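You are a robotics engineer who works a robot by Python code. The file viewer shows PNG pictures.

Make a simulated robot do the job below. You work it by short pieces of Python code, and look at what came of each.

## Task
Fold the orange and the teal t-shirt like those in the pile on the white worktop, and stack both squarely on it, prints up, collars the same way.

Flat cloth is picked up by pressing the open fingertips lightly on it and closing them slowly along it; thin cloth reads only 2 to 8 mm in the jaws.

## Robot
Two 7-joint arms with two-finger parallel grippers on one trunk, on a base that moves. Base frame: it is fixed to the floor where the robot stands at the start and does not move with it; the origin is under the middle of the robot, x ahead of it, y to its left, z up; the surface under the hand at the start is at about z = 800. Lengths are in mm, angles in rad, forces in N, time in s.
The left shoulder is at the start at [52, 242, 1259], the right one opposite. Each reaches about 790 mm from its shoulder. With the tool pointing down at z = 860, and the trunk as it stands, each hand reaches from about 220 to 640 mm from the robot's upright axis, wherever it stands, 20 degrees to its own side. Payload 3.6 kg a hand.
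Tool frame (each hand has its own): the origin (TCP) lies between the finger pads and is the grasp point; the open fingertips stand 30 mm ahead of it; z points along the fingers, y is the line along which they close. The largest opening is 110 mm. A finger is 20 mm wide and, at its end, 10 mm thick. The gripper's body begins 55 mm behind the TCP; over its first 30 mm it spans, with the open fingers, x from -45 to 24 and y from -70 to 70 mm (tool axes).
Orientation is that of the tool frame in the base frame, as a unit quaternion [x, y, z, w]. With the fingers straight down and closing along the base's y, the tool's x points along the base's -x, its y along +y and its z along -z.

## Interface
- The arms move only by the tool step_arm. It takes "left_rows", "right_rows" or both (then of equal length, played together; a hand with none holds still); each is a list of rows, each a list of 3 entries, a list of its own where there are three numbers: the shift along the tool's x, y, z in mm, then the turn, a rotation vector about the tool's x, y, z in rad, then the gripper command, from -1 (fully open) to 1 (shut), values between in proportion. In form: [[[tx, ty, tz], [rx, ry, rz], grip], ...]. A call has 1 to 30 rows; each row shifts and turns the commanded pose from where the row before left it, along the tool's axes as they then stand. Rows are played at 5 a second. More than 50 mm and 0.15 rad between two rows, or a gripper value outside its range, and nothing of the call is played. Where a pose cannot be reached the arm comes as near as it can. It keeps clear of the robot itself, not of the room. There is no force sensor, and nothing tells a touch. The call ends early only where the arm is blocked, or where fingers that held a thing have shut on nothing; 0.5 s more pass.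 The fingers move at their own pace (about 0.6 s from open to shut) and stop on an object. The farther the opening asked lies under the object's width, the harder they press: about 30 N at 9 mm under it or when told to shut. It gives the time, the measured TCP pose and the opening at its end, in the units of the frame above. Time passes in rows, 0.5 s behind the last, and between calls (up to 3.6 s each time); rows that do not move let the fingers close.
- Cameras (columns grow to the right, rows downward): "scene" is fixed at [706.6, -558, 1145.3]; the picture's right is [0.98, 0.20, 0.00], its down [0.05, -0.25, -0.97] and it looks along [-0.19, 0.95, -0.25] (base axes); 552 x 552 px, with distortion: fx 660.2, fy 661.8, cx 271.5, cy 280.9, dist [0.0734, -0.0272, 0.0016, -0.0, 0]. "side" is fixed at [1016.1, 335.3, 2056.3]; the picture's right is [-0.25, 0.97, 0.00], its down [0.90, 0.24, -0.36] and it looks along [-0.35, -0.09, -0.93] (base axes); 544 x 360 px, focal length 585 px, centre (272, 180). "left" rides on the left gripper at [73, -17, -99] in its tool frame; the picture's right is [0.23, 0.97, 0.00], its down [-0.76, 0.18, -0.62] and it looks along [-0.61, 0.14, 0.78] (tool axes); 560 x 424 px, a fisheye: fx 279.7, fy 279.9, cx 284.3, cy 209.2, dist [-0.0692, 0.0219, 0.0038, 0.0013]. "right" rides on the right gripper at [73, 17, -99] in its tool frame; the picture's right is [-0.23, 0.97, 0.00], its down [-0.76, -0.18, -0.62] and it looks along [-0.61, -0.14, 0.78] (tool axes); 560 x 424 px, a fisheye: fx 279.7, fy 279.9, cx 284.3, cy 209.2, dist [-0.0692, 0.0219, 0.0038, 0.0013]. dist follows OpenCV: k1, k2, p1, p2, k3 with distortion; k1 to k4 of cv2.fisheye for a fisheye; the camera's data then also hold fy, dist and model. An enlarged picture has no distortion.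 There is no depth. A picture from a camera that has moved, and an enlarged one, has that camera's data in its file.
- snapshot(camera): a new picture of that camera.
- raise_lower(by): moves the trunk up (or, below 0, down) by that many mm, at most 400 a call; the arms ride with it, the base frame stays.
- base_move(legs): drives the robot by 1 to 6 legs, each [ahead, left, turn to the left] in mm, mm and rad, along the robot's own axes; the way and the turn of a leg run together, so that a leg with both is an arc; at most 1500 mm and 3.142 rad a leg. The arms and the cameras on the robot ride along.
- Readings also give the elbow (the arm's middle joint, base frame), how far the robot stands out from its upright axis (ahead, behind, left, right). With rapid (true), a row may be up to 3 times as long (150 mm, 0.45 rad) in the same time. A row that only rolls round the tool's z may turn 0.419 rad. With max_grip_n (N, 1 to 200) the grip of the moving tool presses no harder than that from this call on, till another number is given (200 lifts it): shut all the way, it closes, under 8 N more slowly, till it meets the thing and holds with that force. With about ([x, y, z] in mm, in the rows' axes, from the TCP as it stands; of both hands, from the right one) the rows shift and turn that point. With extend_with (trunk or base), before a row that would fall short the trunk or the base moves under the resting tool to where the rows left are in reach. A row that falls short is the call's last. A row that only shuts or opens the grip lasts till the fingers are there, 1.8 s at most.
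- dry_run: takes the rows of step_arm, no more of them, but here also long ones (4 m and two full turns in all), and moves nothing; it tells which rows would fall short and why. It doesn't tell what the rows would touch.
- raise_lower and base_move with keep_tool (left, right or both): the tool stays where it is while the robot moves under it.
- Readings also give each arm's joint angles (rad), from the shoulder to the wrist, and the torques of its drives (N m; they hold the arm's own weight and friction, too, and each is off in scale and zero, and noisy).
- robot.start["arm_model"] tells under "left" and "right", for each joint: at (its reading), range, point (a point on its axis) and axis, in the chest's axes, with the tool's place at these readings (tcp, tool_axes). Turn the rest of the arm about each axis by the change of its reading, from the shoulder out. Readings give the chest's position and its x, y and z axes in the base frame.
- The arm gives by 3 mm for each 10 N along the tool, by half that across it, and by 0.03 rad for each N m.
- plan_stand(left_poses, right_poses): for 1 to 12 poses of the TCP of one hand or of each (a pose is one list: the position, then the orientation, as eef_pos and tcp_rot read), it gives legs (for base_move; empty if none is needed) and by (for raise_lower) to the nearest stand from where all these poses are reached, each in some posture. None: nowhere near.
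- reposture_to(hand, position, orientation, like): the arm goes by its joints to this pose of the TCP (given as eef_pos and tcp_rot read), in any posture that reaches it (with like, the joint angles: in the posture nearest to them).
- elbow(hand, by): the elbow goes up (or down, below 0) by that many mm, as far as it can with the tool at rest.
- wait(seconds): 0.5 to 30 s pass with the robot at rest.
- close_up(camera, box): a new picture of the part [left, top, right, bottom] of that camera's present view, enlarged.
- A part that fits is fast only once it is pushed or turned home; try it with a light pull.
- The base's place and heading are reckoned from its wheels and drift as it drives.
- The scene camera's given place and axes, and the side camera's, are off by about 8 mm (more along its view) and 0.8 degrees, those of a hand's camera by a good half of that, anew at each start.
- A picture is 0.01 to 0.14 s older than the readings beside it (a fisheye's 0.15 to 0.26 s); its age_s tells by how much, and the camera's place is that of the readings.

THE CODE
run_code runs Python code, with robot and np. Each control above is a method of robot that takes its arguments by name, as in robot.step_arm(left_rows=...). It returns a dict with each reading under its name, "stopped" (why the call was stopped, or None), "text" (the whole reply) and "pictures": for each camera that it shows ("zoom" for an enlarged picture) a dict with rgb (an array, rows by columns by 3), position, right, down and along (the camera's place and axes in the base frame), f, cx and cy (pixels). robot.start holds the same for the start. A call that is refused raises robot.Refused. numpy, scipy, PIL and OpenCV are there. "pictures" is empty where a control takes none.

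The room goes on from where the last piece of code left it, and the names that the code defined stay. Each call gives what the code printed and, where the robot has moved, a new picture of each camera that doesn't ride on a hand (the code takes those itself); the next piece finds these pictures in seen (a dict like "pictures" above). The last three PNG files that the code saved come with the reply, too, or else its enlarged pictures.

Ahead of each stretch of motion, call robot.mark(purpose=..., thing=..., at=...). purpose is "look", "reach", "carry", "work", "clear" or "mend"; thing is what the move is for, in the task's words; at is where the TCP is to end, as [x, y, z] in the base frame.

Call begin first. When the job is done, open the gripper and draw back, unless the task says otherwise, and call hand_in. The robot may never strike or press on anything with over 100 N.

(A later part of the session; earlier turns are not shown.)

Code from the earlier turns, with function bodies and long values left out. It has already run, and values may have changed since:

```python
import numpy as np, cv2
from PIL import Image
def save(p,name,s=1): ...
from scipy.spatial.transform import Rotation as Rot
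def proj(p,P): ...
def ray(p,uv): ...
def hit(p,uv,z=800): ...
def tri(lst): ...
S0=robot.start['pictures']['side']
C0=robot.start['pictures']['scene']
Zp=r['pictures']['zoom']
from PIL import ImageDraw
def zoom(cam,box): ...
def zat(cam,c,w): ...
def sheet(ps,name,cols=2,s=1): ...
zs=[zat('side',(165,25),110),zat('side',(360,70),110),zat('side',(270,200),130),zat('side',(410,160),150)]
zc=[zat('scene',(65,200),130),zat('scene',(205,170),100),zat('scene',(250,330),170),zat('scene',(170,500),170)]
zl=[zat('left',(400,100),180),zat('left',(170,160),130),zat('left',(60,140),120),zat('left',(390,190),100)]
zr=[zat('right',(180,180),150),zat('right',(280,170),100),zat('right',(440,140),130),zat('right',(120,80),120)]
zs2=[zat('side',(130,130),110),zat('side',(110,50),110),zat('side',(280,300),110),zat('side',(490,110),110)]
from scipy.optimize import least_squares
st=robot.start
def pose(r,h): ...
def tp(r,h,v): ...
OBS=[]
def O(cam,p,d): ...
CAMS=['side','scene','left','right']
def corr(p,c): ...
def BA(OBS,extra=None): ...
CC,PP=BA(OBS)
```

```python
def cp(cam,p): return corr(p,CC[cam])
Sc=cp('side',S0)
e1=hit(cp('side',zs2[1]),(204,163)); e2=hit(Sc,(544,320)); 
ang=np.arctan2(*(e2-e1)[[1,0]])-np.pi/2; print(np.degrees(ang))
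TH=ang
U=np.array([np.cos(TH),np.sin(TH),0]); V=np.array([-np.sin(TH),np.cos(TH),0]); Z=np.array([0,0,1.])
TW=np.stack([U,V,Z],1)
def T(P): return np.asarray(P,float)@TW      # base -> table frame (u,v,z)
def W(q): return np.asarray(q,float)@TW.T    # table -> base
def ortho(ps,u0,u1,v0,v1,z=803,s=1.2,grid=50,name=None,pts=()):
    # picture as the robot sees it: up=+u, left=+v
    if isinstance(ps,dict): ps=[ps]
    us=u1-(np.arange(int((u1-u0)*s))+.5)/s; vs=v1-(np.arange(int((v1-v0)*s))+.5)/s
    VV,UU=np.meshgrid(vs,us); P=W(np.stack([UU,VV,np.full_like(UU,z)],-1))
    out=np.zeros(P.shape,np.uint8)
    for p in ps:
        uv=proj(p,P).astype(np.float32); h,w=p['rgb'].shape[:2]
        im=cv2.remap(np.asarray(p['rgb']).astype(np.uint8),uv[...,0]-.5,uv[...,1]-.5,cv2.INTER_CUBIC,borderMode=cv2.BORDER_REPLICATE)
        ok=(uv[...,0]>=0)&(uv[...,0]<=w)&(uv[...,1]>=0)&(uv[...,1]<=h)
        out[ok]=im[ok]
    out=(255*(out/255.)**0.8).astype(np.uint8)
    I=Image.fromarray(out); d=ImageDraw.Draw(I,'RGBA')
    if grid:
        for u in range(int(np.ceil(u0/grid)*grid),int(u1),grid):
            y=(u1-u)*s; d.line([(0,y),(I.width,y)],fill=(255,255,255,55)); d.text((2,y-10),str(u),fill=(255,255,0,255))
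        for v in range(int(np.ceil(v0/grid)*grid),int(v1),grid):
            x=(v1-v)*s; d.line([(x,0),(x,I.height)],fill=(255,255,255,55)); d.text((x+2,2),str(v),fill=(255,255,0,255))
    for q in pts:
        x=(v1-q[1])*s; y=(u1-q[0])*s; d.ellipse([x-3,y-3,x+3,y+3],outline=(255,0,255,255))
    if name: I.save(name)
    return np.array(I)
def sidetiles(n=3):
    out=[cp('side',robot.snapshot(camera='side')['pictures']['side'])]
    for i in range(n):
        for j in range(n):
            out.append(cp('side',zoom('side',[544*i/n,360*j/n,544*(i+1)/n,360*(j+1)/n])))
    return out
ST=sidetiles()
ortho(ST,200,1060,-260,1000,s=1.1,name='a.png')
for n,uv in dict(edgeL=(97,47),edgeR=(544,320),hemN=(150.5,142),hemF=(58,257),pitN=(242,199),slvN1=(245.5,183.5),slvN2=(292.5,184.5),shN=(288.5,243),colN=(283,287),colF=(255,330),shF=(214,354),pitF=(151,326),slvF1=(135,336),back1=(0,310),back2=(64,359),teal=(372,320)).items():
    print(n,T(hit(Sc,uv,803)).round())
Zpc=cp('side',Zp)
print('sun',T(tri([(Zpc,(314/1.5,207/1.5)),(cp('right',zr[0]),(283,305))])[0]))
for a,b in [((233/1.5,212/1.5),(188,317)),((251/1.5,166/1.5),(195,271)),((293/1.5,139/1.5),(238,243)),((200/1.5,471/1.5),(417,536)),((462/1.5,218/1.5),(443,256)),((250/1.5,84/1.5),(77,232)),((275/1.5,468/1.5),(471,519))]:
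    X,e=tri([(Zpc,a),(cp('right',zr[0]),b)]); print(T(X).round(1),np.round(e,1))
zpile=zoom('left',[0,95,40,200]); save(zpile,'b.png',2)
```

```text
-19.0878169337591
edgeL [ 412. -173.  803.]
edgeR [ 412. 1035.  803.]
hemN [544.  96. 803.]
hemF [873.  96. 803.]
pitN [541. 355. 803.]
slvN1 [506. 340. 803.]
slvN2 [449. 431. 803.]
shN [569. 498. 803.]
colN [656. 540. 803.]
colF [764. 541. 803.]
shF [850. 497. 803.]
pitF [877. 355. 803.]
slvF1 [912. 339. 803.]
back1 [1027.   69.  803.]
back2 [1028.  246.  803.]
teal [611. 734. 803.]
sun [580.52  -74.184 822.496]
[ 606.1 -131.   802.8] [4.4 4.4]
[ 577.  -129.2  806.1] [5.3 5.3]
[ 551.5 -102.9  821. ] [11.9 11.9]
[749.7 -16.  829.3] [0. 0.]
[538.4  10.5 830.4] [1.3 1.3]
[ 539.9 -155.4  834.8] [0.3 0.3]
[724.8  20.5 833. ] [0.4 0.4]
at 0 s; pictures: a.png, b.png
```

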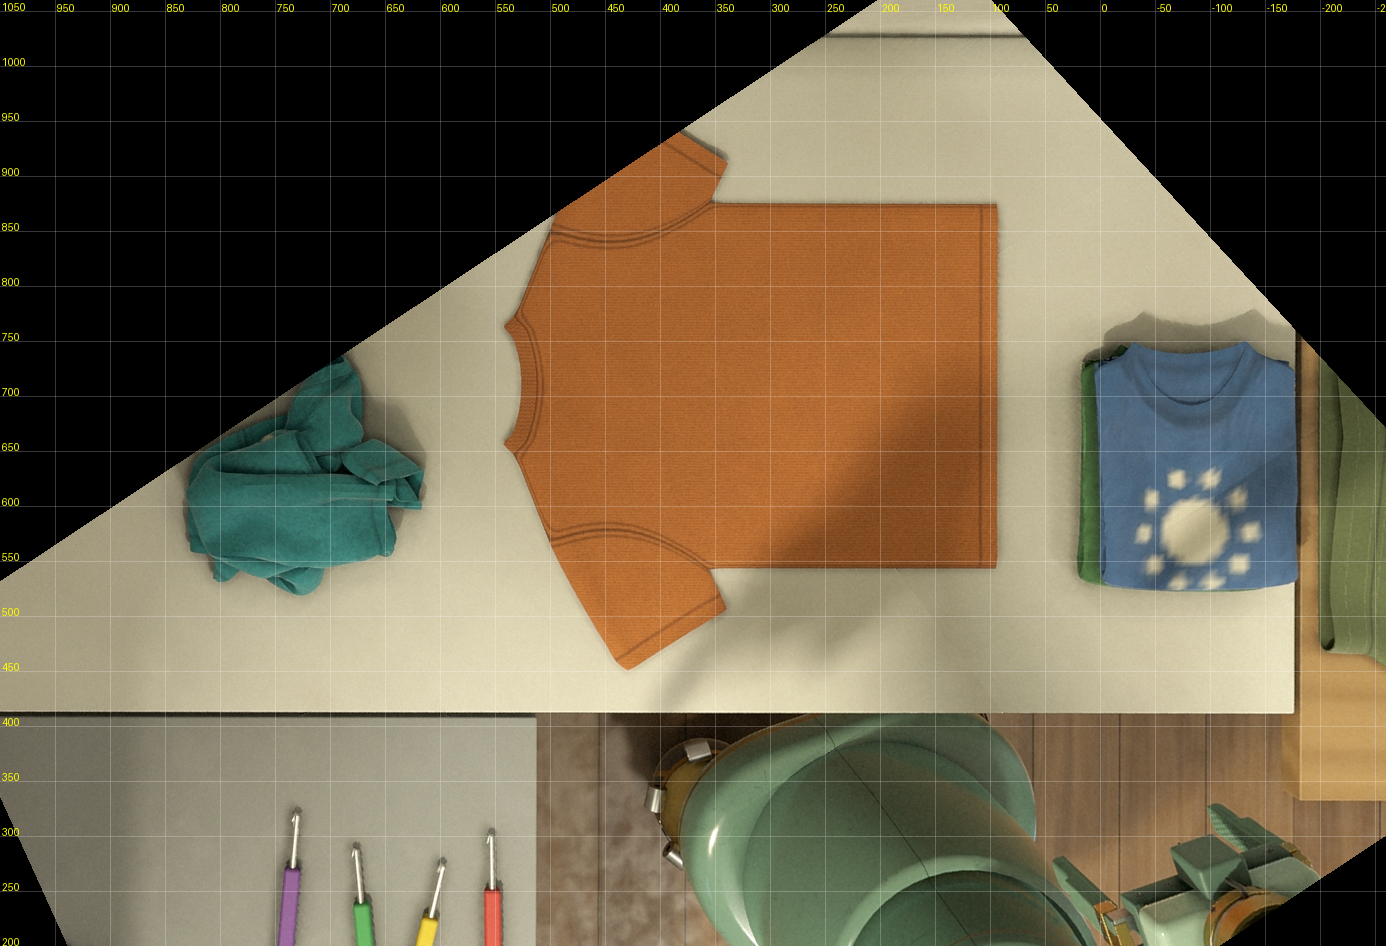

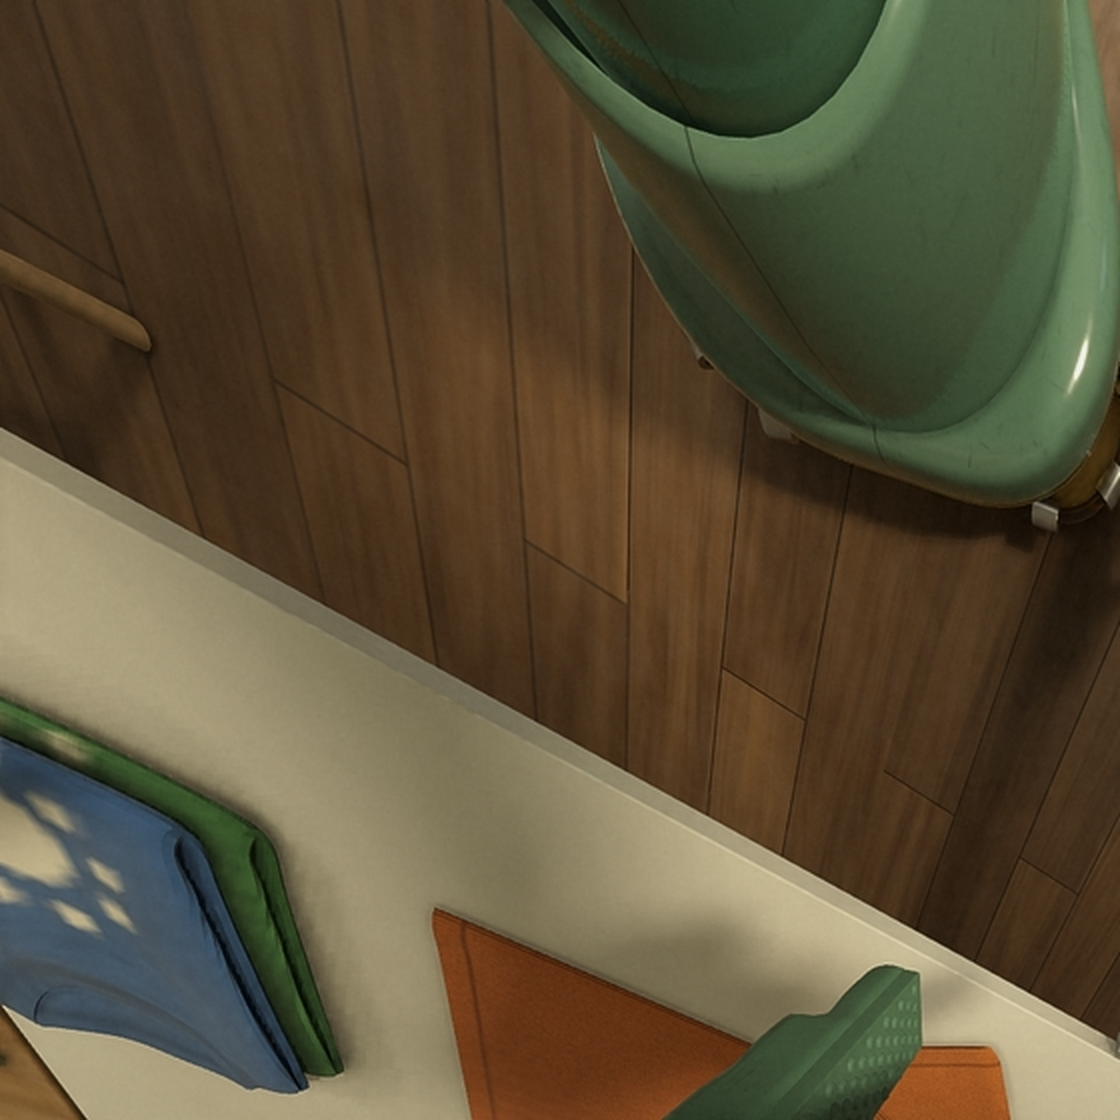

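```python
ortho(ST,500,790,-200,60,z=836,s=3,name='a.png',grid=20)
def ori(yaw=0,lean=(0,0)):
    # table frame. yaw 0: closing along v, hand camera toward the robot (-u). lean=(a,b): fingers point toward +u by a, toward +v by b (deg, as a rotation vector)
    R0=np.array([[-1,0,0],[0,1,0],[0,0,-1.]])
    Ry=Rot.from_euler('z',yaw,degrees=True).as_matrix()
    Rl=Rot.from_rotvec(np.radians([lean[1],-lean[0],0])).as_matrix()
    return Rl@Ry@R0
def P7(q,M): return list(map(float,W(q)))+list(map(float,Rot.from_matrix(TW@M).as_quat()))
for lean in (0,15,30):
  for yl,yr in ((0,0),(-90,90),(90,-90)):
    r=robot.plan_stand(left_poses=[P7((955,425,830),ori(yl,(lean,0))),P7((460,425,830),ori(yl))],right_poses=[P7((865,110,830),ori(yr,(lean,0))),P7((555,110,830),ori(yr))])
    print(lean,yl,yr,r['text'])
zt=zoom('side',[165,0,335,160]); save(zt,'b.png',2)
for z in (200,400,500,600,700,800,900,1000): print(z,proj(cp('side',zt),[0,0,z]).round()*2,proj(cp('side',zt),[100,30,z]).round()*2)
```

```text
0 0 0 legs: None
by: None
0 -90 90 legs: None
by: None
0 90 -90 legs: None
by: None
15 0 0 legs: None
by: None
15 -90 90 legs: None
by: None
15 90 -90 legs: None
by: None
30 0 0 legs: [[300.0, -150.0, 0.0], [0.0, 0.0, -0.262]]
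by: -100.0
30 -90 90 legs: [[300.0, -150.0, 0.0], [0.0, 0.0, -0.262]]
by: -100.0
30 90 -90 legs: [[300.0, -150.0, 0.0], [0.0, 0.0, -0.262]]
by: -100.0
200 [564. 366.] [568. 484.]
400 [556. 228.] [560. 354.]
500 [550. 148.] [556. 280.]
600 [546.  60.] [550. 196.]
700 [540. -38.] [544. 104.]
800 [ 534. -148.] [538.  -0.]
900 [ 526. -272.] [ 530. -118.]
1000 [ 518. -414.] [ 522. -254.]
at 0 s; pictures: scene, side, a.png, b.png
```

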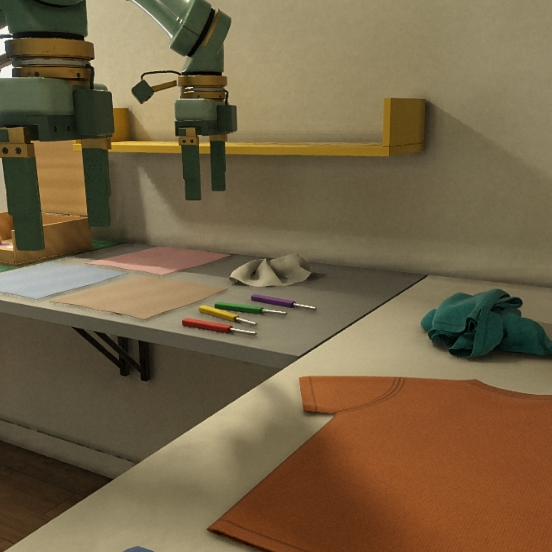

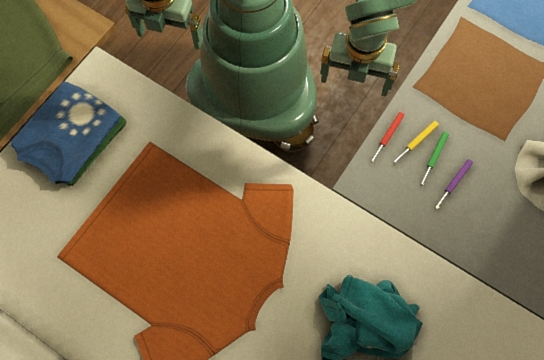

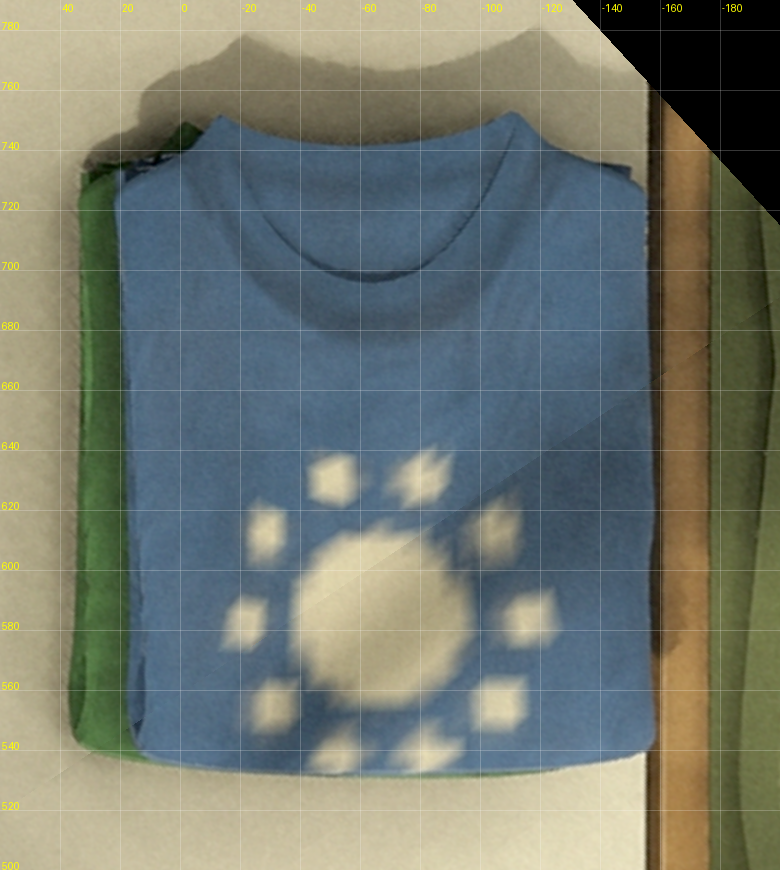

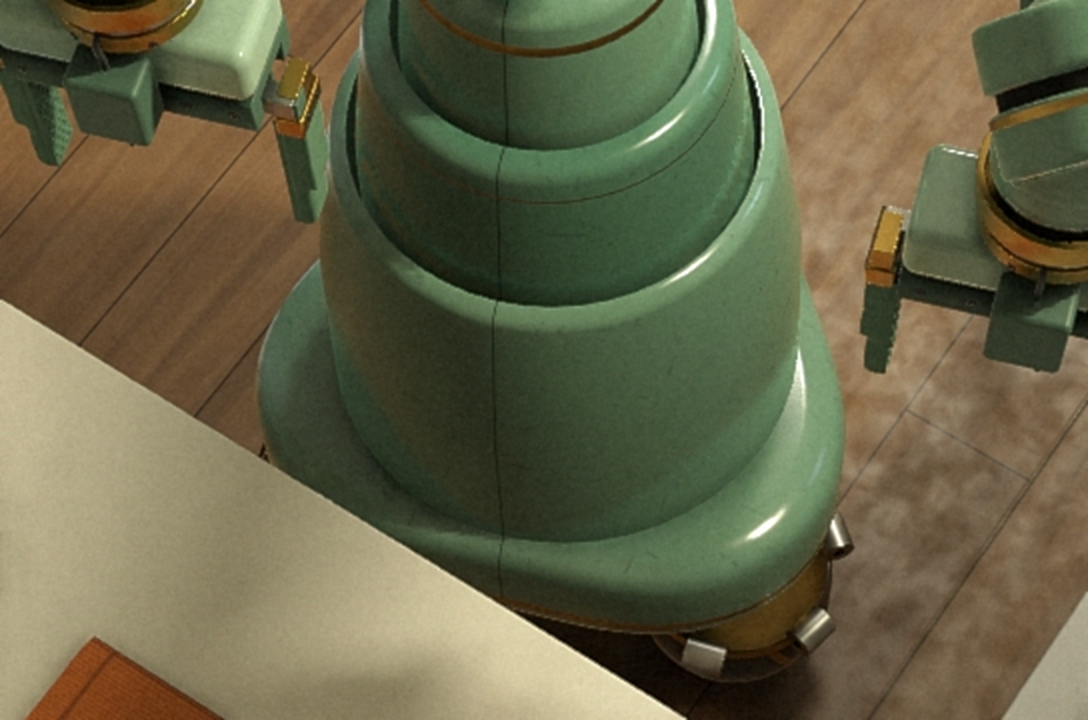

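```python
AM=robot.start['arm_model']
def rodr(a,t):
    K=np.array([[0,-a[2],a[1]],[a[2],0,-a[0]],[-a[1],a[0],0]]); return np.eye(3)+np.sin(t)*K+(1-np.cos(t))*K@K
ARM={h:dict(at=np.array(AM[h]['at']),rg=np.array(AM[h]['range']),pt=np.array(AM[h]['point']),ax=np.array([np.array(a)/np.linalg.norm(a) for a in AM[h]['axis']]),tcp=np.array(AM[h]['tcp']),M=Rot.from_matrix(np.array(AM[h]['tool_axes']).T).as_matrix()) for h in('left','right')}
def fk(h,q):
    A=ARM[h]; Rm=np.eye(3); t=np.zeros(3); pts=[];axs=[]
    for i in range(7):
        pts.append(Rm@A['pt'][i]+t); axs.append(Rm@A['ax'][i])
        Ri=rodr(A['ax'][i],q[i]-A['at'][i]); t=t+Rm@(A['pt'][i]-Ri@A['pt'][i]); Rm=Rm@Ri
    return Rm@A['tcp']+t,Rm@A['M'],np.array(pts),np.array(axs)
def ik(h,p,M,q0,it=80,mar=0.06):
    q=np.array(q0,float); rg=ARM[h]['rg']
    for k in range(it):
        a,B,pts,axs=fk(h,q)
        e=np.r_[p-a,200*Rot.from_matrix(M@B.T).as_rotvec()]
        if np.linalg.norm(e)<0.3: break
        J=np.vstack([np.cross(axs,a-pts).T,200*axs.T])
        for _ in range(3):
            dq=J.T@np.linalg.solve(J@J.T+100*np.eye(6),e)
            bad=((q<=rg[:,0]+mar+1e-6)&(dq<0))|((q>=rg[:,1]-mar-1e-6)&(dq>0))
            if not bad.any(): break
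            J[:,bad]=0
        dq*=min(1,0.3/max(np.abs(dq).max(),1e-9)); q=np.clip(q+dq,rg[:,0]+mar,rg[:,1]-mar)
    return q,np.linalg.norm(e)
CH0=np.array(st['chest axes']).T; 
def chest_at(u,v,dz=0,yaw=0):
    Ry=Rot.from_euler('z',yaw,degrees=True).as_matrix()
    return np.array([u,v,0])+Ry@np.array([34.7,0,1260+dz]),Ry@CH0
def path_ik(h,wps,ch,q0=None,n=6):
    q=ARM[h]['at'].copy() if q0 is None else np.array(q0); out=[]
    for p,M in wps:
        a,B,_,_=fk(h,q); pc=ch[1].T@(np.array(p,float)-ch[0]); Mc=ch[1].T@M
        rv=Rot.from_matrix(Mc@B.T).as_rotvec()
        for s in np.linspace(0,1,n+1)[1:]:
            q,e=ik(h,a+(pc-a)*s,Rot.from_rotvec(rv*s).as_matrix()@B,q,it=80 if s==1 else 15)
        out.append((q.copy(),e))
    return out
for dz in (0,-100,-200):
  for lean in (0,15,30,45):
    ch=chest_at(230,280,dz); row=[]
    for h,v,yaws in (('left',425,(-90,0,90)),('right',110,(-90,0,90))):
      for y in yaws:
        best=None
        for u in range(700,1050,10):
            o=path_ik(h,[((u,v,800+30*np.cos(np.radians(lean))),ori(y,(lean,0)))],ch,q0=None if best is None else qq,n=6 if best is None else 1)
            if o[0][1]>1: break
            best=u; qq=o[0][0]
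        row.append(best)
    print(dz,lean,row)
print('leg',T(hit(cp('left',zpile),(75,168),0)))
```

```text
0 0 [None, None, None, 830, 810, None]
0 15 [None, None, None, 880, 870, None]
0 30 [None, None, None, None, None, None]
0 45 [None, None, None, None, None, None]
-100 0 [None, None, None, 860, 830, None]
-100 15 [None, None, None, 910, 900, None]
-100 30 [None, None, None, 950, 950, 710]
-100 45 [None, None, None, None, None, None]
-200 0 [None, None, None, 880, 820, None]
-200 15 [None, None, None, 930, 900, None]
-200 30 [None, None, None, 970, 960, None]
-200 45 [None, None, None, None, None, None]
leg [ 567.286 -825.481    0.   ]
at 0 s; pictures: none, as the robot has not moved
```

```python
ch=chest_at(230,280,0)
for y in (-90,0,90):
    o=path_ik('left',[((u,425,830),ori(y)) for u in (500,600,700,800,850)],ch)
    for q,e in o: print(y,q,round(e,1))
for h in ('left','right'):
    a,B,pts,axs=fk(h,np.zeros(7)); print(h,a,'\n',B,'\n',pts,'\n',axs)
r=robot.dry_run(left_rows=[[[-50,-100,240],[0,0,0],-1],[[-100,0,0],[0,0,0],-1],[[-50,0,0],[0,0,0],-1],[[-50,0,0],[0,0,0],-1]]); print(r)
```

```text
-90 [-1.092  2.506  0.351  2.38   1.055 -0.569  0.452] 112.2
-90 [-1.092  2.506  0.438  2.177  1.348 -0.532  0.121] 115.7
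-90 [-1.092  2.506  0.509  2.015  1.461 -0.533 -0.028] 138.8
-90 [-1.092  2.506  0.532  1.789  1.896 -0.459 -0.564] 177.4
-90 [-1.092  2.506  0.554  1.714  2.003 -0.472 -0.685] 201.4
0 [-1.092  2.506  0.351  2.38   1.055 -0.569  2.023] 112.2
0 [-1.092  2.506  0.438  2.177  1.348 -0.532  1.692] 115.7
0 [-1.092  2.506  0.509  2.015  1.461 -0.533  1.543] 138.8
0 [-1.092  2.506  0.532  1.789  1.896 -0.459  1.007] 177.4
0 [-1.092  2.506  0.554  1.714  2.005 -0.474  0.884] 201.4
90 [-1.092  2.506  0.358  2.251  1.605 -0.458  2.942] 120.5
90 [-1.092  2.506  0.435  2.115  1.619 -0.491  2.942] 117.7
90 [-1.092  2.506  0.498  1.982  1.612 -0.508  2.942] 138.3
90 [-1.092  2.506  0.53   1.79   1.877 -0.453  2.592] 177.5
90 [-1.092  2.506  0.548  1.72   1.955 -0.449  2.49 ] 201.5
left [  19.59   241.532 -789.736] 
 [[-1.    -0.     0.001]
 [-0.     1.     0.   ]
 [-0.001  0.    -1.   ]] 
 [[  19.4    173.5      0.2  ]
 [  19.347  241.5      0.283]
 [  19.384  241.414  -93.354]
 [  48.629  241.457 -311.706]
 [  19.446  241.51  -403.901]
 [  19.529  241.544 -599.773]
 [  19.516  241.534 -654.749]] 
 [[ 0.    -1.    -0.   ]
 [ 1.     0.     0.   ]
 [-0.    -0.     1.   ]
 [ 0.    -1.    -0.   ]
 [-0.001 -0.     1.   ]
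 [-0.    -0.866  0.5  ]
 [-0.001 -0.     1.   ]]
right [  19.869 -241.946 -789.667] 
 [[-1.  0.  0.]
 [ 0.  1. -0.]
 [-0. -0. -1.]] 
 [[  19.4   -173.8      0.2  ]
 [  19.406 -241.9      0.191]
 [  19.512 -241.893  -93.356]
 [  48.819 -241.845 -311.729]
 [  19.673 -241.85  -403.887]
 [  19.809 -241.85  -599.704]
 [  19.813 -241.907 -654.723]] 
 [[ 0.    -1.    -0.   ]
 [-1.     0.    -0.001]
 [ 0.001  0.    -1.   ]
 [ 0.    -1.    -0.   ]
 [ 0.     0.    -1.   ]
 [ 0.    -0.866 -0.5  ]
 [ 0.    -0.    -1.   ]]
{'stopped': None, 'text': 'left hand would fall short: row 1, 2, 3, 4 (row 1: joint 1, 2 at its end (1 is at the shoulder); short by 83.0 mm and 0.0 rad; the last pose is in reach with the trunk moved by -200.0 mm; with extend_with the robot looks for a place from which the rows are in reach)', 'left hand would fall short': 'row 1, 2, 3, 4 (row 1: joint 1, 2 at its end (1 is at the shoulder); short by 83.0 mm and 0.0 rad; the last pose is in reach with the trunk moved by -200.0 mm; with extend_with the robot looks for a place from which the rows are in reach)', 'pictures': {}}
at 0 s; pictures: scene, side
```

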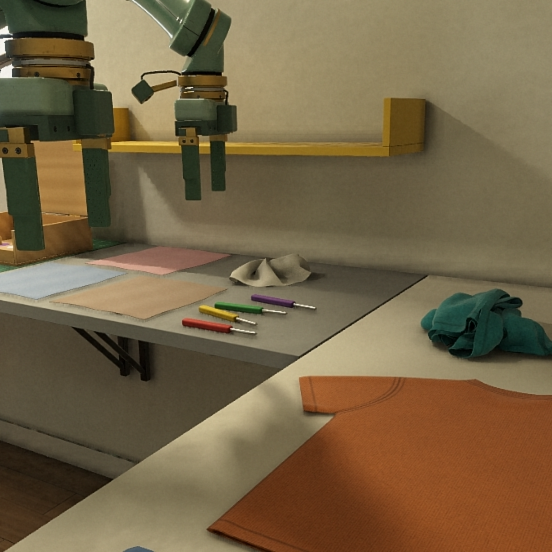

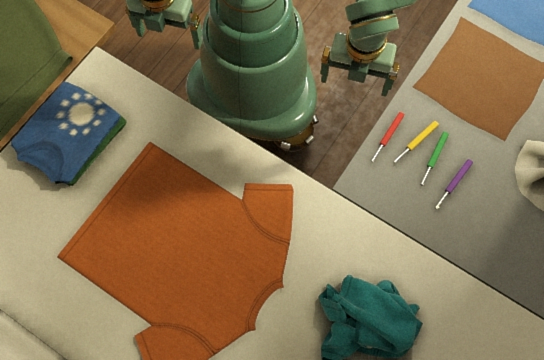

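```python
def iks(h,p,M,ch,n=30,seed=0):
    rng=np.random.default_rng(seed); pc=ch[1].T@(np.array(p,float)-ch[0]); Mc=ch[1].T@M; out=[]
    for k in range(n):
        q0=np.array([rng.uniform(0,1.5),rng.uniform(.3,1.),rng.uniform(-1.8,-.5),1.5,rng.uniform(-2.5,2.5),rng.choice([-1.3,1.3]),rng.uniform(-2.8,2.8)])
        q,e=ik(h,pc,Mc,q0)
        if e<.5: out.append(q)
    return out
def marg(h,q): rg=ARM[h]['rg']; return np.minimum(q-rg[:,0],rg[:,1]-q)
dz=-100
c1=chest_at(100,265,dz); c2=chest_at(235,265,dz)
for h,seq1,seq2 in (('right',[((560,110,830),0),((460,110,840),0),((570,110,850),-35)],[((757,110,830),0),((640,110,850),40)]),
                    ('left',[((467,425,830),0),((367,425,840),0),((670,425,850),-35)],[((850,425,830),0),((540,425,850),40)])):
  for y in (-90,90):
    sols=iks(h,seq1[0][0],ori(y),c1)
    for sg in (1,-1):
        ss=[q for q in sols if q[5]*sg>0]
        if not ss: print(h,y,sg,'none'); continue
        q=max(ss,key=lambda q:marg(h,q).min())
        o=path_ik(h,[(p,ori(y,(l,0))) for p,l in seq1],c1,q0=q); o+=path_ik(h,[(p,ori(y,(l,0))) for p,l in seq2],c2,q0=o[-1][0])
        print(h,y,sg)
        for q,e in o: print('   ',q.round(2),round(e,1),marg(h,q).min().round(2))
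```

```text
right -90 1
    [ 1.54  0.59 -1.85  1.71 -2.15  1.47 -0.83] 0.1 0.71
    [ 1.54  0.71 -1.9   2.13 -2.31  1.53 -0.54] 0.0 0.39
    [ 1.57  0.29 -1.98  1.01 -1.69  2.01 -1.6 ] 0.2 0.58
    [ 1.57  0.47 -1.88  1.41 -2.01  1.43 -1.03] 0.0 0.68
    [ 2.    0.31 -2.51  2.26 -2.8   1.29  0.38] 31.6 0.06
right -90 -1
    [ 1.96  0.32 -2.49  1.71  2.07 -0.87  2.93] 0.1 0.07
    [ 2.03  0.43 -2.51  2.    2.04 -0.83  2.94] 35.2 0.06
    [ 1.58  0.28 -2.02  1.01  2.8  -1.98  2.85] 0.0 0.06
    [ 1.64  0.44 -2.01  1.41  2.01 -1.33  2.9 ] 0.0 0.1
    [ 0.18  0.38 -0.61  2.32  0.57 -1.98  2.92] 0.1 0.09
right 90 1
    [ 1.55  0.59 -1.87  1.71 -2.14  1.46  2.31] 0.1 0.69
    [ 1.56  0.71 -1.91  2.13 -2.3   1.51  2.61] 0.0 0.39
    [ 1.57  0.29 -2.    1.01 -1.67  2.    1.54] 0.2 0.57
    [ 1.58  0.47 -1.9   1.41 -1.99  1.42  2.12] 0.0 0.67
    [ 1.72  0.67 -2.13  2.23 -2.8   1.43  2.94] 47.1 0.06
right 90 -1
    [ 1.37  0.61 -1.62  1.71  1.8  -1.67  0.06] 0.0 0.8
    [ 1.37  0.74 -1.7   2.13  1.73 -1.7   0.37] 0.0 0.39
    [ 1.46  0.32 -1.74  1.01  2.68 -2.17 -0.12] 0.1 0.19
    [ 1.41  0.49 -1.63  1.41  1.87 -1.62 -0.15] 0.0 0.9
    [ 1.28  0.76 -1.83  2.32  0.87 -1.79  0.73] 0.0 0.19
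left -90 1
    [ 1.55  0.71 -1.93  2.09 -2.3   1.47  2.59] 0.0 0.41
    [ 1.53  0.75 -2.    2.44 -2.51  1.58  2.87] 0.0 0.07
    [ 1.5  -0.12 -2.51  0.12 -1.28  2.25  0.95] 51.9 0.06
    [ 1.46 -0.11 -2.51  0.09 -1.15  1.6   1.27] 13.6 0.06
    [ 1.25 -0.34 -2.51  0.09 -1.73  1.96  1.61] 315.2 0.06
left -90 -1
    [ 1.09  0.74 -1.39  2.09  1.73 -1.94  0.36] 0.0 0.42
    [ 1.06  0.82 -1.51  2.44  1.68 -2.01  0.69] 0.0 0.07
    [ 1.38 -0.07 -0.33  0.13  1.21 -2.37 -0.54] 50.2 0.1
    [ 1.38 -0.12 -0.5   0.09  0.98 -1.71 -0.88] 13.6 0.06
    [ 1.21 -0.34 -1.74  0.09  1.9  -2.02 -0.15] 314.1 0.06
left 90 1
    [ 1.54  0.72 -1.92  2.09 -2.31  1.49 -0.56] 0.0 0.42
    [ 1.51  0.76 -1.99  2.44 -2.52  1.59 -0.28] 0.0 0.07
    [ 1.5  -0.12 -2.51  0.12 -1.28  2.24 -2.19] 51.6 0.06
    [ 1.46 -0.11 -2.51  0.09 -1.15  1.6  -1.87] 13.7 0.06
    [ 1.25 -0.34 -2.51  0.09 -1.73  1.96 -1.53] 315.2 0.06
left 90 -1
    [ 1.04  0.73 -1.33  2.09  1.74 -1.99 -2.77] 0.0 0.23
    [ 1.    0.81 -1.45  2.44  1.7  -2.06 -2.45] 0.0 0.07
    [ 1.23  0.09 -0.83  0.64  2.23 -2.8  -2.94] 50.7 0.06
    [ 0.98  0.05 -0.46  1.14  1.6  -2.8  -2.94] 79.7 0.06
    [ 0.16  0.57 -0.98  2.45  0.45 -2.13 -2.94] 32.8 0.06
at 0 s; pictures: none, as the robot has not moved
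```

```python
HANDS=('left','right')
LAST=dict(st); CMD={}
def sync(r,hands=HANDS):
    for h in hands:
        p,M=pose(r,h); CMD[h]=[T(p),TW.T@M,CMD[h][2] if h in CMD else 110.]
def show(r):
    global LAST; LAST=r
    print('t',r['t'],'stopped',r['stopped'])
    for h in HANDS:
        p,M=pose(r,h); print(' ',h,T(p).round(1),'cmd',CMD[h][0].round(1),'dang',round(np.degrees(Rot.from_matrix(TW.T@M@CMD[h][1].T).magnitude()),1),'gap',r[h+'_finger_gap'],'q',np.round(r[h+'_joint angles'],2),'tq',np.round(r[h+'_joint torques'],1))
def base_now(r):
    x,y,a=r['robot x, y, heading']; return T([x,y,0])[:2],a-TH
def drive(u,v,yaw=0,**kw):
    x,y,a=LAST['robot x, y, heading']; d=W([u,v,0])[:2]-[x,y]; dt=TH+np.radians(yaw)-a
    b=a+dt/2; k=1/np.sinc(dt/2/np.pi)
    leg=[float(k*(np.cos(b)*d[0]+np.sin(b)*d[1])),float(k*(-np.sin(b)*d[0]+np.cos(b)*d[1])),float(dt)]
    r=robot.base_move(legs=[leg],**kw); sync(r); show(r); print('  base',base_now(r),'chest',T(r['chest position']).round(),np.round(r['chest axes'][0],3)); return r
def mark(purpose,thing,q): robot.mark(purpose=purpose,thing=thing,at=[float(x) for x in W(q).round()])
sync(st)
ch=(np.array(st['chest position']),CH0)
pre=np.array([345,160,1055.]); Mpre=ori(-90)
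sols=[q for q in iks('left',pre,Mpre,ch,n=60) if q[5]<0 and q[1]<1.4]
for q in sorted(sols,key=lambda q:-marg('left',q).min())[:8]: print(q.round(2),(ch[0]+ch[1]@fk('left',q)[2][3]).round())
for uv in ((388,98),(426,98),(388,156),(426,152)):
    c=cp('scene',C0); d=T(ray(c,uv)); o=T(c['position']); print([(o+d*(v-o[1])/d[1]).round() for v in (900,1050)])
print(T(hit(cp('scene',C0),(428,275))))
```

```text
[ 1.32  0.76 -1.24  2.28  2.25 -2.25  0.7 ] [ 286.  437. 1185.]
[ 1.46  0.79 -1.4   2.28  2.18 -2.08  0.61] [ 289.  442. 1215.]
[ 1.56  0.8  -1.51  2.28  2.15 -1.96  0.55] [ 290.  444. 1236.]
[ 1.61  0.8  -1.57  2.28  2.14 -1.91  0.53] [ 291.  444. 1247.]
[ 1.82  0.78 -1.79  2.28  2.1  -1.7   0.43] [ 292.  441. 1290.]
[ 1.69  0.8  -1.65  2.28  2.12 -1.83  0.49] [ 292.  444. 1263.]
[ 1.68  0.8  -1.64  2.28  2.12 -1.84  0.49] [ 291.  444. 1261.]
[ 1.54  0.8  -1.49  2.28  2.16 -1.98  0.56] [ 290.  444. 1232.]
[array([ 381.,  900., 1179.]), array([ 322., 1050., 1183.])]
[array([ 454.,  900., 1177.]), array([ 404., 1050., 1181.])]
[array([ 385.,  900., 1074.]), array([ 327., 1050., 1065.])]
[array([ 459.,  900., 1082.]), array([ 409., 1050., 1074.])]
[ 406.26  1113.344  800.   ]
at 0 s; pictures: none, as the robot has not moved
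```

```python
mark('reach','orange t-shirt',(467,425,900))
r=robot.reposture_to(hand='left',position=[345,160,1060],orientation=list(map(float,Rot.from_matrix(Mpre).as_quat())),like=[1.6,0.8,-1.55,2.28,2.14,-1.92,0.53])
sync(r); show(r)
r=drive(125,265)
r=robot.raise_lower(by=-140); sync(r); show(r); print(r['text'])
```

```text
t 4.1 stopped None
  left [ 274.1  264.6 1059.6] cmd [ 274.1  264.6 1059.6] dang 0.0 gap 110.0 q [ 1.63  0.8  -1.57  2.28  2.15 -1.9   0.52] tq [10.5  0.3  5.6 -0.4  0.1 -0.1 -0.2]
  right [ 400.5   94.5 1073.7] cmd [ 400.5   94.5 1073.7] dang 0.0 gap 110.0 q [ 1.91  0.34 -1.83  1.84 -1.87  1.6  -2.16] tq [14.8  0.5  7.6 -1.  -0.   0.1  0.1]
t 6.9 stopped None
  left [ 469.3  429.2 1059.7] cmd [ 469.3  429.2 1059.7] dang 0.0 gap 110.0 q [ 1.63  0.8  -1.57  2.28  2.15 -1.9   0.52] tq [11.  -0.1  6.  -0.1  0.  -0.   0. ]
  right [ 533.4  227.4 1073.8] cmd [ 533.4  227.4 1073.8] dang 0.0 gap 110.0 q [ 1.91  0.34 -1.83  1.84 -1.87  1.6  -2.16] tq [14.6  0.2  7.2 -1.  -0.1 -0.   0.1]
  base (array([127.192, 266.655]), np.float64(-0.0008547474879753714)) chest [ 157.  269. 1260.] [ 0.942 -0.324 -0.09 ]
t 9.2 stopped None
  left [469.9 429.7 920.4] cmd [469.9 429.7 920.4] dang 0.0 gap 110.0 q [ 1.93  0.81 -1.74  2.44  2.12 -1.74  0.59] tq [ 9.9 -0.7  4.8 -1.   0.   0.  -0.1]
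  right [533.5 227.8 934.6] cmd [533.5 227.8 934.6] dang 0.0 gap 110.0 q [ 2.08  0.35 -1.84  2.01 -1.84  1.56 -2.  ] tq [13.5 -0.4  6.6 -0.9 -0.   0.  -0. ]
t: 9.2
left_eef_pos: [584.6, 252.4, 920.4]
left_tcp_rot: [0.814, 0.581, -0.002, 0.0]
left_finger_gap: 110.0
left_joint angles: [1.929, 0.81, -1.742, 2.44, 2.119, -1.744, 0.588]
left_joint torques: [9.9, -0.69, 4.84, -1.01, 0.01, 0.04, -0.13]
left_elbow: [664.1, 529.1, 1144.0]
right_eef_pos: [578.7, 40.8, 934.6]
right_tcp_rot: [0.163, 0.987, -0.001, 0.0]
right_finger_gap: 110.0
right_joint angles: [2.079, 0.347, -1.843, 2.012, -1.845, 1.555, -2.0]
right_joint torques: [13.54, -0.41, 6.59, -0.92, -0.04, 0.04, -0.01]
right_elbow: [468.9, -216.9, 1196.0]
trunk travel left (down, up): [-234.0, 529.0]
robot x, y, heading: [207.4, 210.4, -0.334]
stands out: [470.0, 330.0, 510.0, 380.0]
chest position: [278.9, 188.1, 1119.9]
chest axes: [[0.9238, -0.3173, -0.2143], [0.3249, 0.9458, 0.0], [0.2027, -0.0696, 0.9768]]
at 9 s; pictures: scene, side
```

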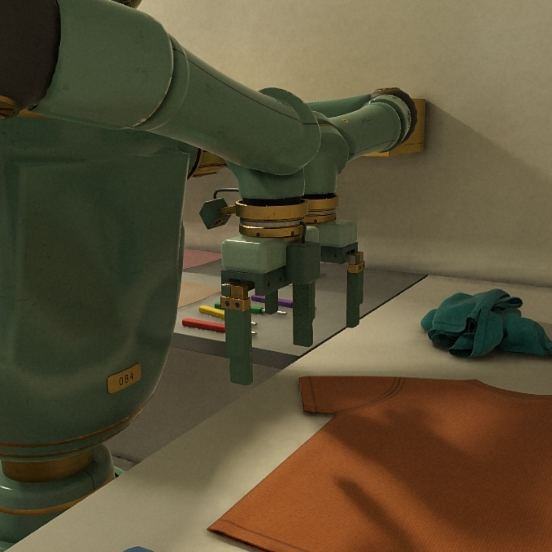

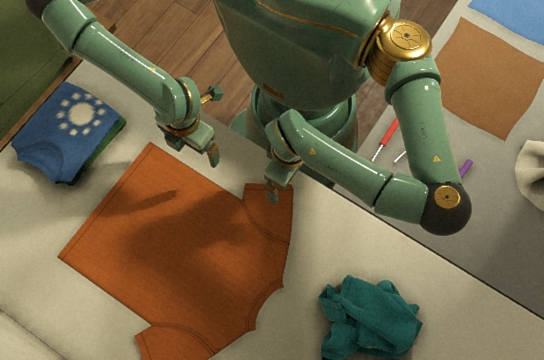

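```python
def hsnap(h): return cp(h,robot.snapshot(camera=h)['pictures'][h])
def hz(h,q,w=110):
    p=hsnap(h); return cp(h,zat(h,proj(p,W(q)),w))
def draw(p,pts,s=1,col=(255,0,255)):
    I=Image.fromarray(np.asarray(p['rgb']).astype(np.uint8))
    if s!=1: I=I.resize((int(I.width*s),int(I.height*s)),Image.LANCZOS)
    d=ImageDraw.Draw(I)
    for q in pts:
        x,y=proj(p,W(q))*s; d.line([(x-5,y),(x+5,y)],fill=col); d.line([(x,y-5),(x,y+5)],fill=col)
    return np.array(I)
def tips(r,h):
    g=r[h+'_finger_gap']/2
    return [T(tp(r,h,(x,y,30))) for x in(-10,10) for y in(-g,g)]
L1=hsnap('left'); R1=hsnap('right')
feat=[T(PP[k]) for k in('hemN','slvN1','slvN2','rt','yt','gt','rj','tc')]
print(np.round(feat,1))
za=hz('left',T(PP['slvN2'])); zb=hz('right',T(PP['slvN1']))
sheet([draw(L1,feat),draw(R1,feat),draw(za,feat+tips(LAST,'left')),draw(zb,feat+tips(LAST,'right'))],'a.png')
def fz(cam,q,w):
    p=cp(cam,robot.start['pictures'][cam]); return cp(cam,zat(cam,proj(p,W(q)),w))
tt=tips(LAST,'left')+tips(LAST,'right')
zc1=fz('scene',(530,228,905),140); zc2=fz('scene',(470,430,890),140); zs1=fz('side',(530,228,905),110); zs3=fz('side',(470,430,890),110)
sheet([draw(z,tt) for z in(zc1,zc2,zs1,zs3)],'b.png')
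print('label',T(tri([(cp('scene',seen['scene']),(124,378)),(cp('side',seen['side']),(272,88))])[0]))
c=cp('scene',seen['scene'])
for uv in ((183,260),(172,335),(155,390),(128,428),(100,447),(113,470)):
    d=T(ray(c,uv)); o=T(c['position']); print((o+d*(300-o[1])/d[1]).round())
```

```text
[[ 543.    94.   802.3]
 [ 506.1  339.3  803.9]
 [ 450.6  429.2  803.5]
 [ 302.7  554.4  806.2]
 [ 275.   598.9  806. ]
 [ 289.8  677.   807. ]
 [ 254.6  553.   805.9]
 [ 411.2 -177.4  800.3]]
label [283.804 265.308 829.819]
[363. 300. 982.]
[340. 300. 884.]
[307. 300. 804.]
[256. 300. 738.]
[200. 300. 696.]
[222. 300. 666.]
at 9 s; pictures: a.png, b.png
```

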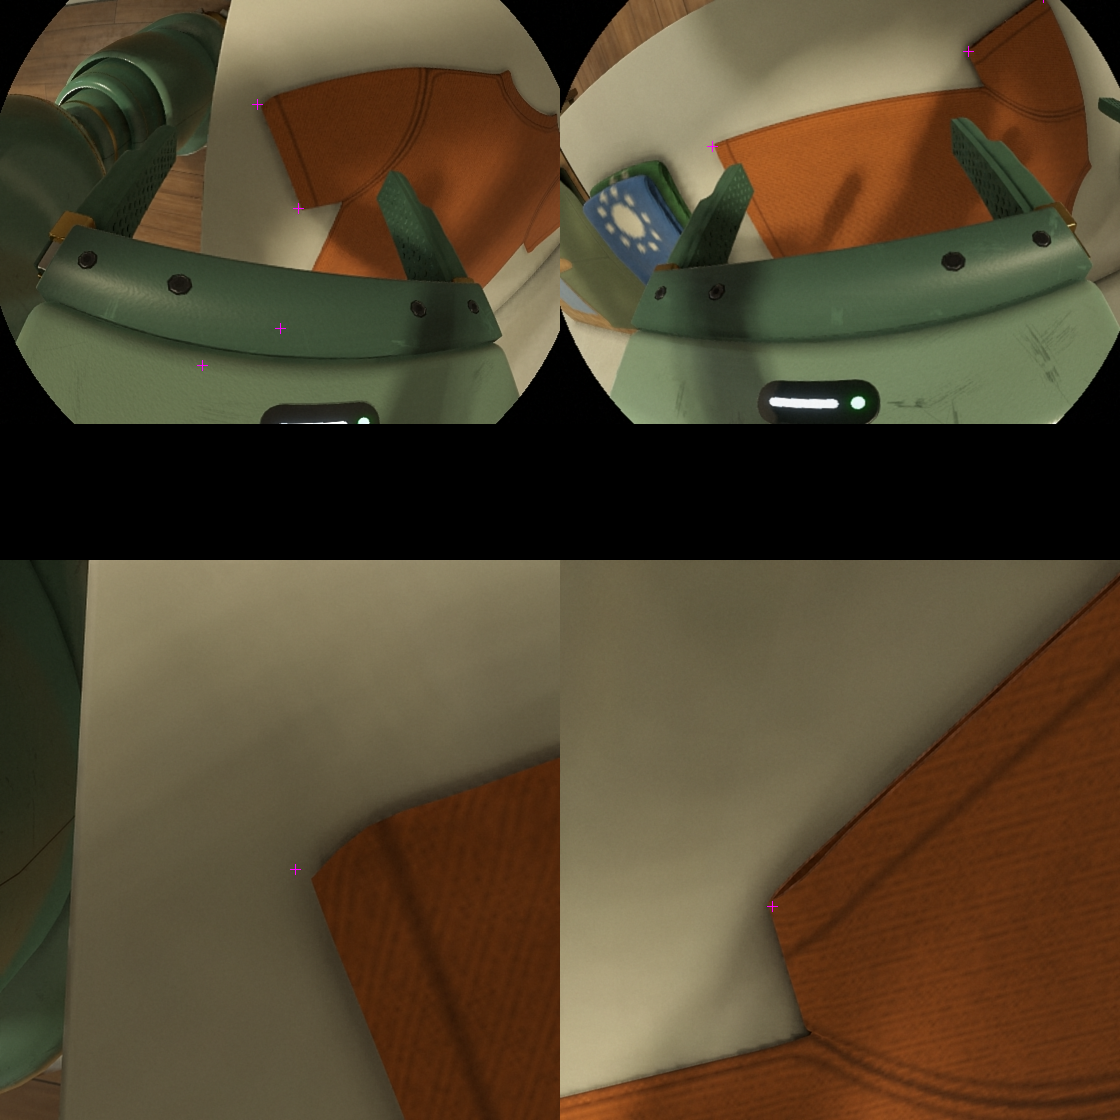

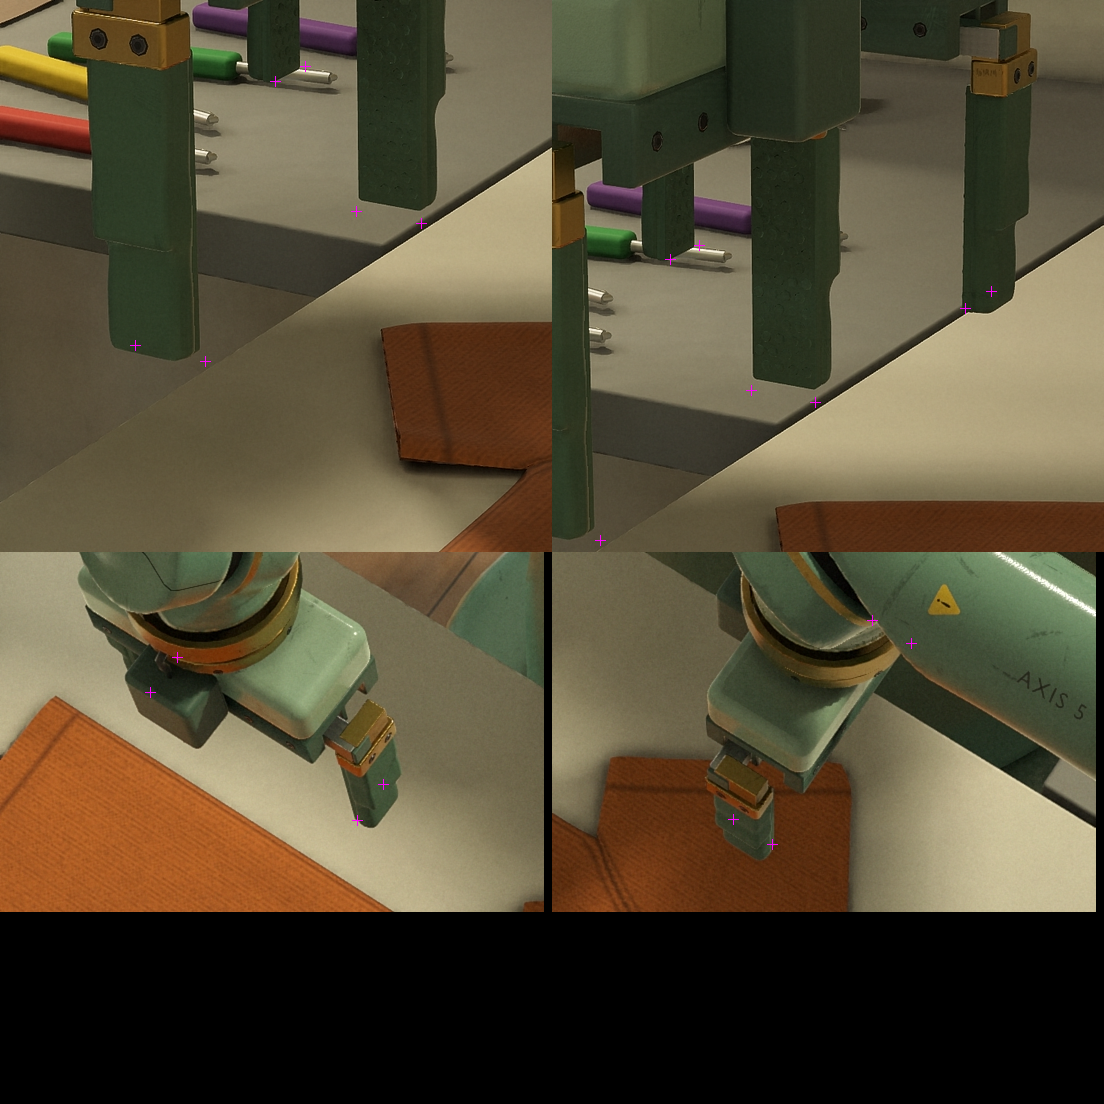

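```python
from scipy.interpolate import PchipInterpolator
def tipto(t,M): return np.array(t,float)-30*M[:,2]     # TCP for a given fingertip centre
def plan(left=None,right=None,v=40,w=0.14,g=25,ramp=2.0,hold=0,start=None):
    K={'left':left,'right':right}; K={h:k for h,k in K.items() if k}
    D={}; s=np.linspace(0,1,601); C0_=start or CMD
    for h,k in K.items():
        P=[C0_[h][0]]; Ms=[C0_[h][1]]; G=[C0_[h][2]]
        for e in k:
            P.append(P[-1] if e[0] is None else np.array(e[0],float)); Ms.append(Ms[-1] if len(e)<2 or e[1] is None else e[1]); G.append(G[-1] if len(e)<3 or e[2] is None else e[2])
        x=np.linspace(0,1,len(P)); Q=Rot.from_matrix(np.array(Ms)).as_quat()
        for i in range(1,len(Q)):
            if Q[i]@Q[i-1]<0: Q[i]*=-1
        D[h]=(PchipInterpolator(x,np.array(P)),PchipInterpolator(x,Q),PchipInterpolator(x,G))
    c=np.full(600,1e-6)
    for h,(fp,fq,fg) in D.items():
        Rr=Rot.from_quat(fq(s))
        c=np.maximum.reduce([c,np.linalg.norm(np.diff(fp(s),axis=0),axis=1)/v,(Rr[1:]*Rr[:-1].inv()).magnitude()/w,np.abs(np.diff(fg(s)))/g])
    C=np.r_[0,np.cumsum(c)]; n=max(1,int(np.ceil(C[-1]+ramp-1e-3)))
    while True:
        i=np.arange(n)+.5; sp=np.minimum(1,np.minimum(i,n-i)/max(ramp,1e-3))
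        if sp.sum()>=C[-1]-1e-3: break
        n+=1
    ss=np.interp(np.cumsum(sp)/sp.sum()*C[-1],C,s); ss=np.r_[ss,[1]*hold]
    return {h:[(fp(a),Rot.from_quat(fq(a)).as_matrix(),float(fg(a))) for a in ss] for h,(fp,fq,fg) in D.items()}
def torows(tr,start=None):
    out={}
    for h,l in tr.items():
        p,M,_=(start or CMD)[h]; rows=[]
        for p2,M2,g in l:
            rows.append([list(map(float,M.T@(p2-p))),list(map(float,Rot.from_matrix(M.T@M2).as_rotvec())),float(np.clip(1-2*g/110,-1,1))]); p,M=p2,M2
        out[h+'_rows']=rows
    return out
def cat(*trs): return {h:sum([t[h] for t in trs],[]) for h in trs[0]}
def endof(tr): 
    d=dict(CMD); d.update({h:list(l[-1]) for h,l in tr.items()}); return d
def dry(tr):
    n=len(next(iter(tr.values())))
    if n>30:
        idx=np.unique(np.linspace(0,n-1,30).round().astype(int)); tr={h:[l[i] for i in idx] for h,l in tr.items()}
    t=robot.dry_run(**torows(tr))['text']; print('dry',n,t); return 'would fall short' not in t or 'none' in t
def play(tr,**kw):
    n=len(next(iter(tr.values())))
    for a in range(0,n,30):
        part={h:l[a:a+30] for h,l in tr.items()}
        r=robot.step_arm(**torows(part),**kw)
        for h,l in part.items(): CMD[h]=list(l[-1])
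        if r['stopped'] or 'short' in r['text']:
            print(r['text']); sync(r,list(tr)); break
    show(r); return r
ML=ori(-90,(3,0)); MR=ori(-90,(3,0))
tr=plan(left=[(tipto((472,423,820),ML),ML,46)],right=[(tipto((559,109,820),MR),MR,42)])
dry(tr)
e=endof(tr)
for du,ln in ((50,0),(70,-10),(90,-15),(90,-25)):
    M=ori(-90,(ln,0))
    dry(cat(tr,plan(left=[(tipto((472-du,423,808),M),M,0)],right=[(tipto((559-du,109,808),M),M,0)],start=e)))
```

```text
dry 14 every row is in reach
dry 18 left hand would fall short: row 18 (row 18: joint 4 at its end (1 is at the shoulder); short by 8.0 mm and 0.0 rad; the last pose is in reach with the trunk moved by 50.0 mm; with extend_with the robot looks for a place from which the rows are in reach)
dry 18 every row is in reach
dry 19 every row is in reach
dry 20 every row is in reach
at 9 s; pictures: scene, side
```

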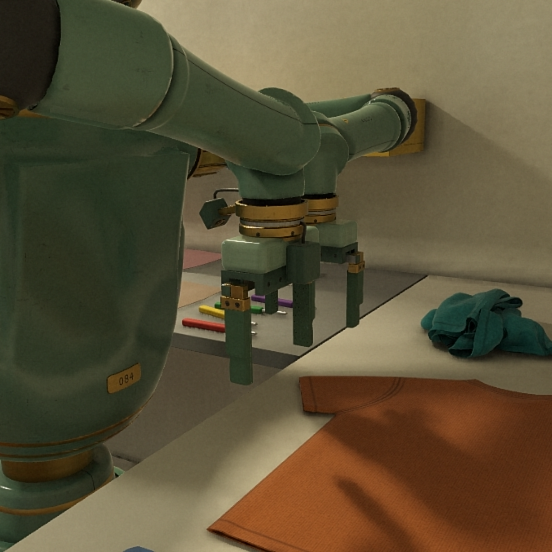

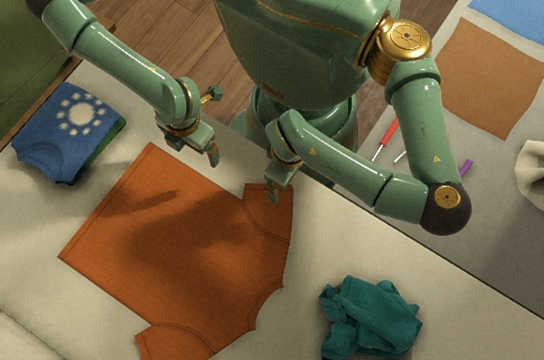

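```python
mark('reach','orange t-shirt',(470,423,830))
r=play(tr)
za=hz('left',(465,425,803),170); zb=hz('right',(555,105,803),170)
tt=tips(r,'left')+tips(r,'right')
zc1=fz('scene',(559,109,815),110); zc2=fz('scene',(470,423,815),110)
sheet([draw(za,feat+tt),draw(zb,feat+tt),draw(zc1,feat+tt),draw(zc2,feat+tt)],'a.png')
```

```text
t 13.3 stopped None
  left [470.2 422.8 849.2] cmd [470.4 423.  850. ] dang 0.2 gap 47.2 q [ 1.72  0.76 -1.83  2.43  1.78 -1.7   0.64] tq [10.   0.4  4.8  1.   0.  -0.  -0.1]
  right [557.  108.9 849.8] cmd [557.4 109.  850. ] dang 0.3 gap 41.0 q [ 1.83  0.73 -1.89  2.12 -2.2   1.55 -0.61] tq [13.7 -0.3  6.6  0.9 -0.   0.1  0. ]
at 13 s; pictures: scene, side, a.png
```

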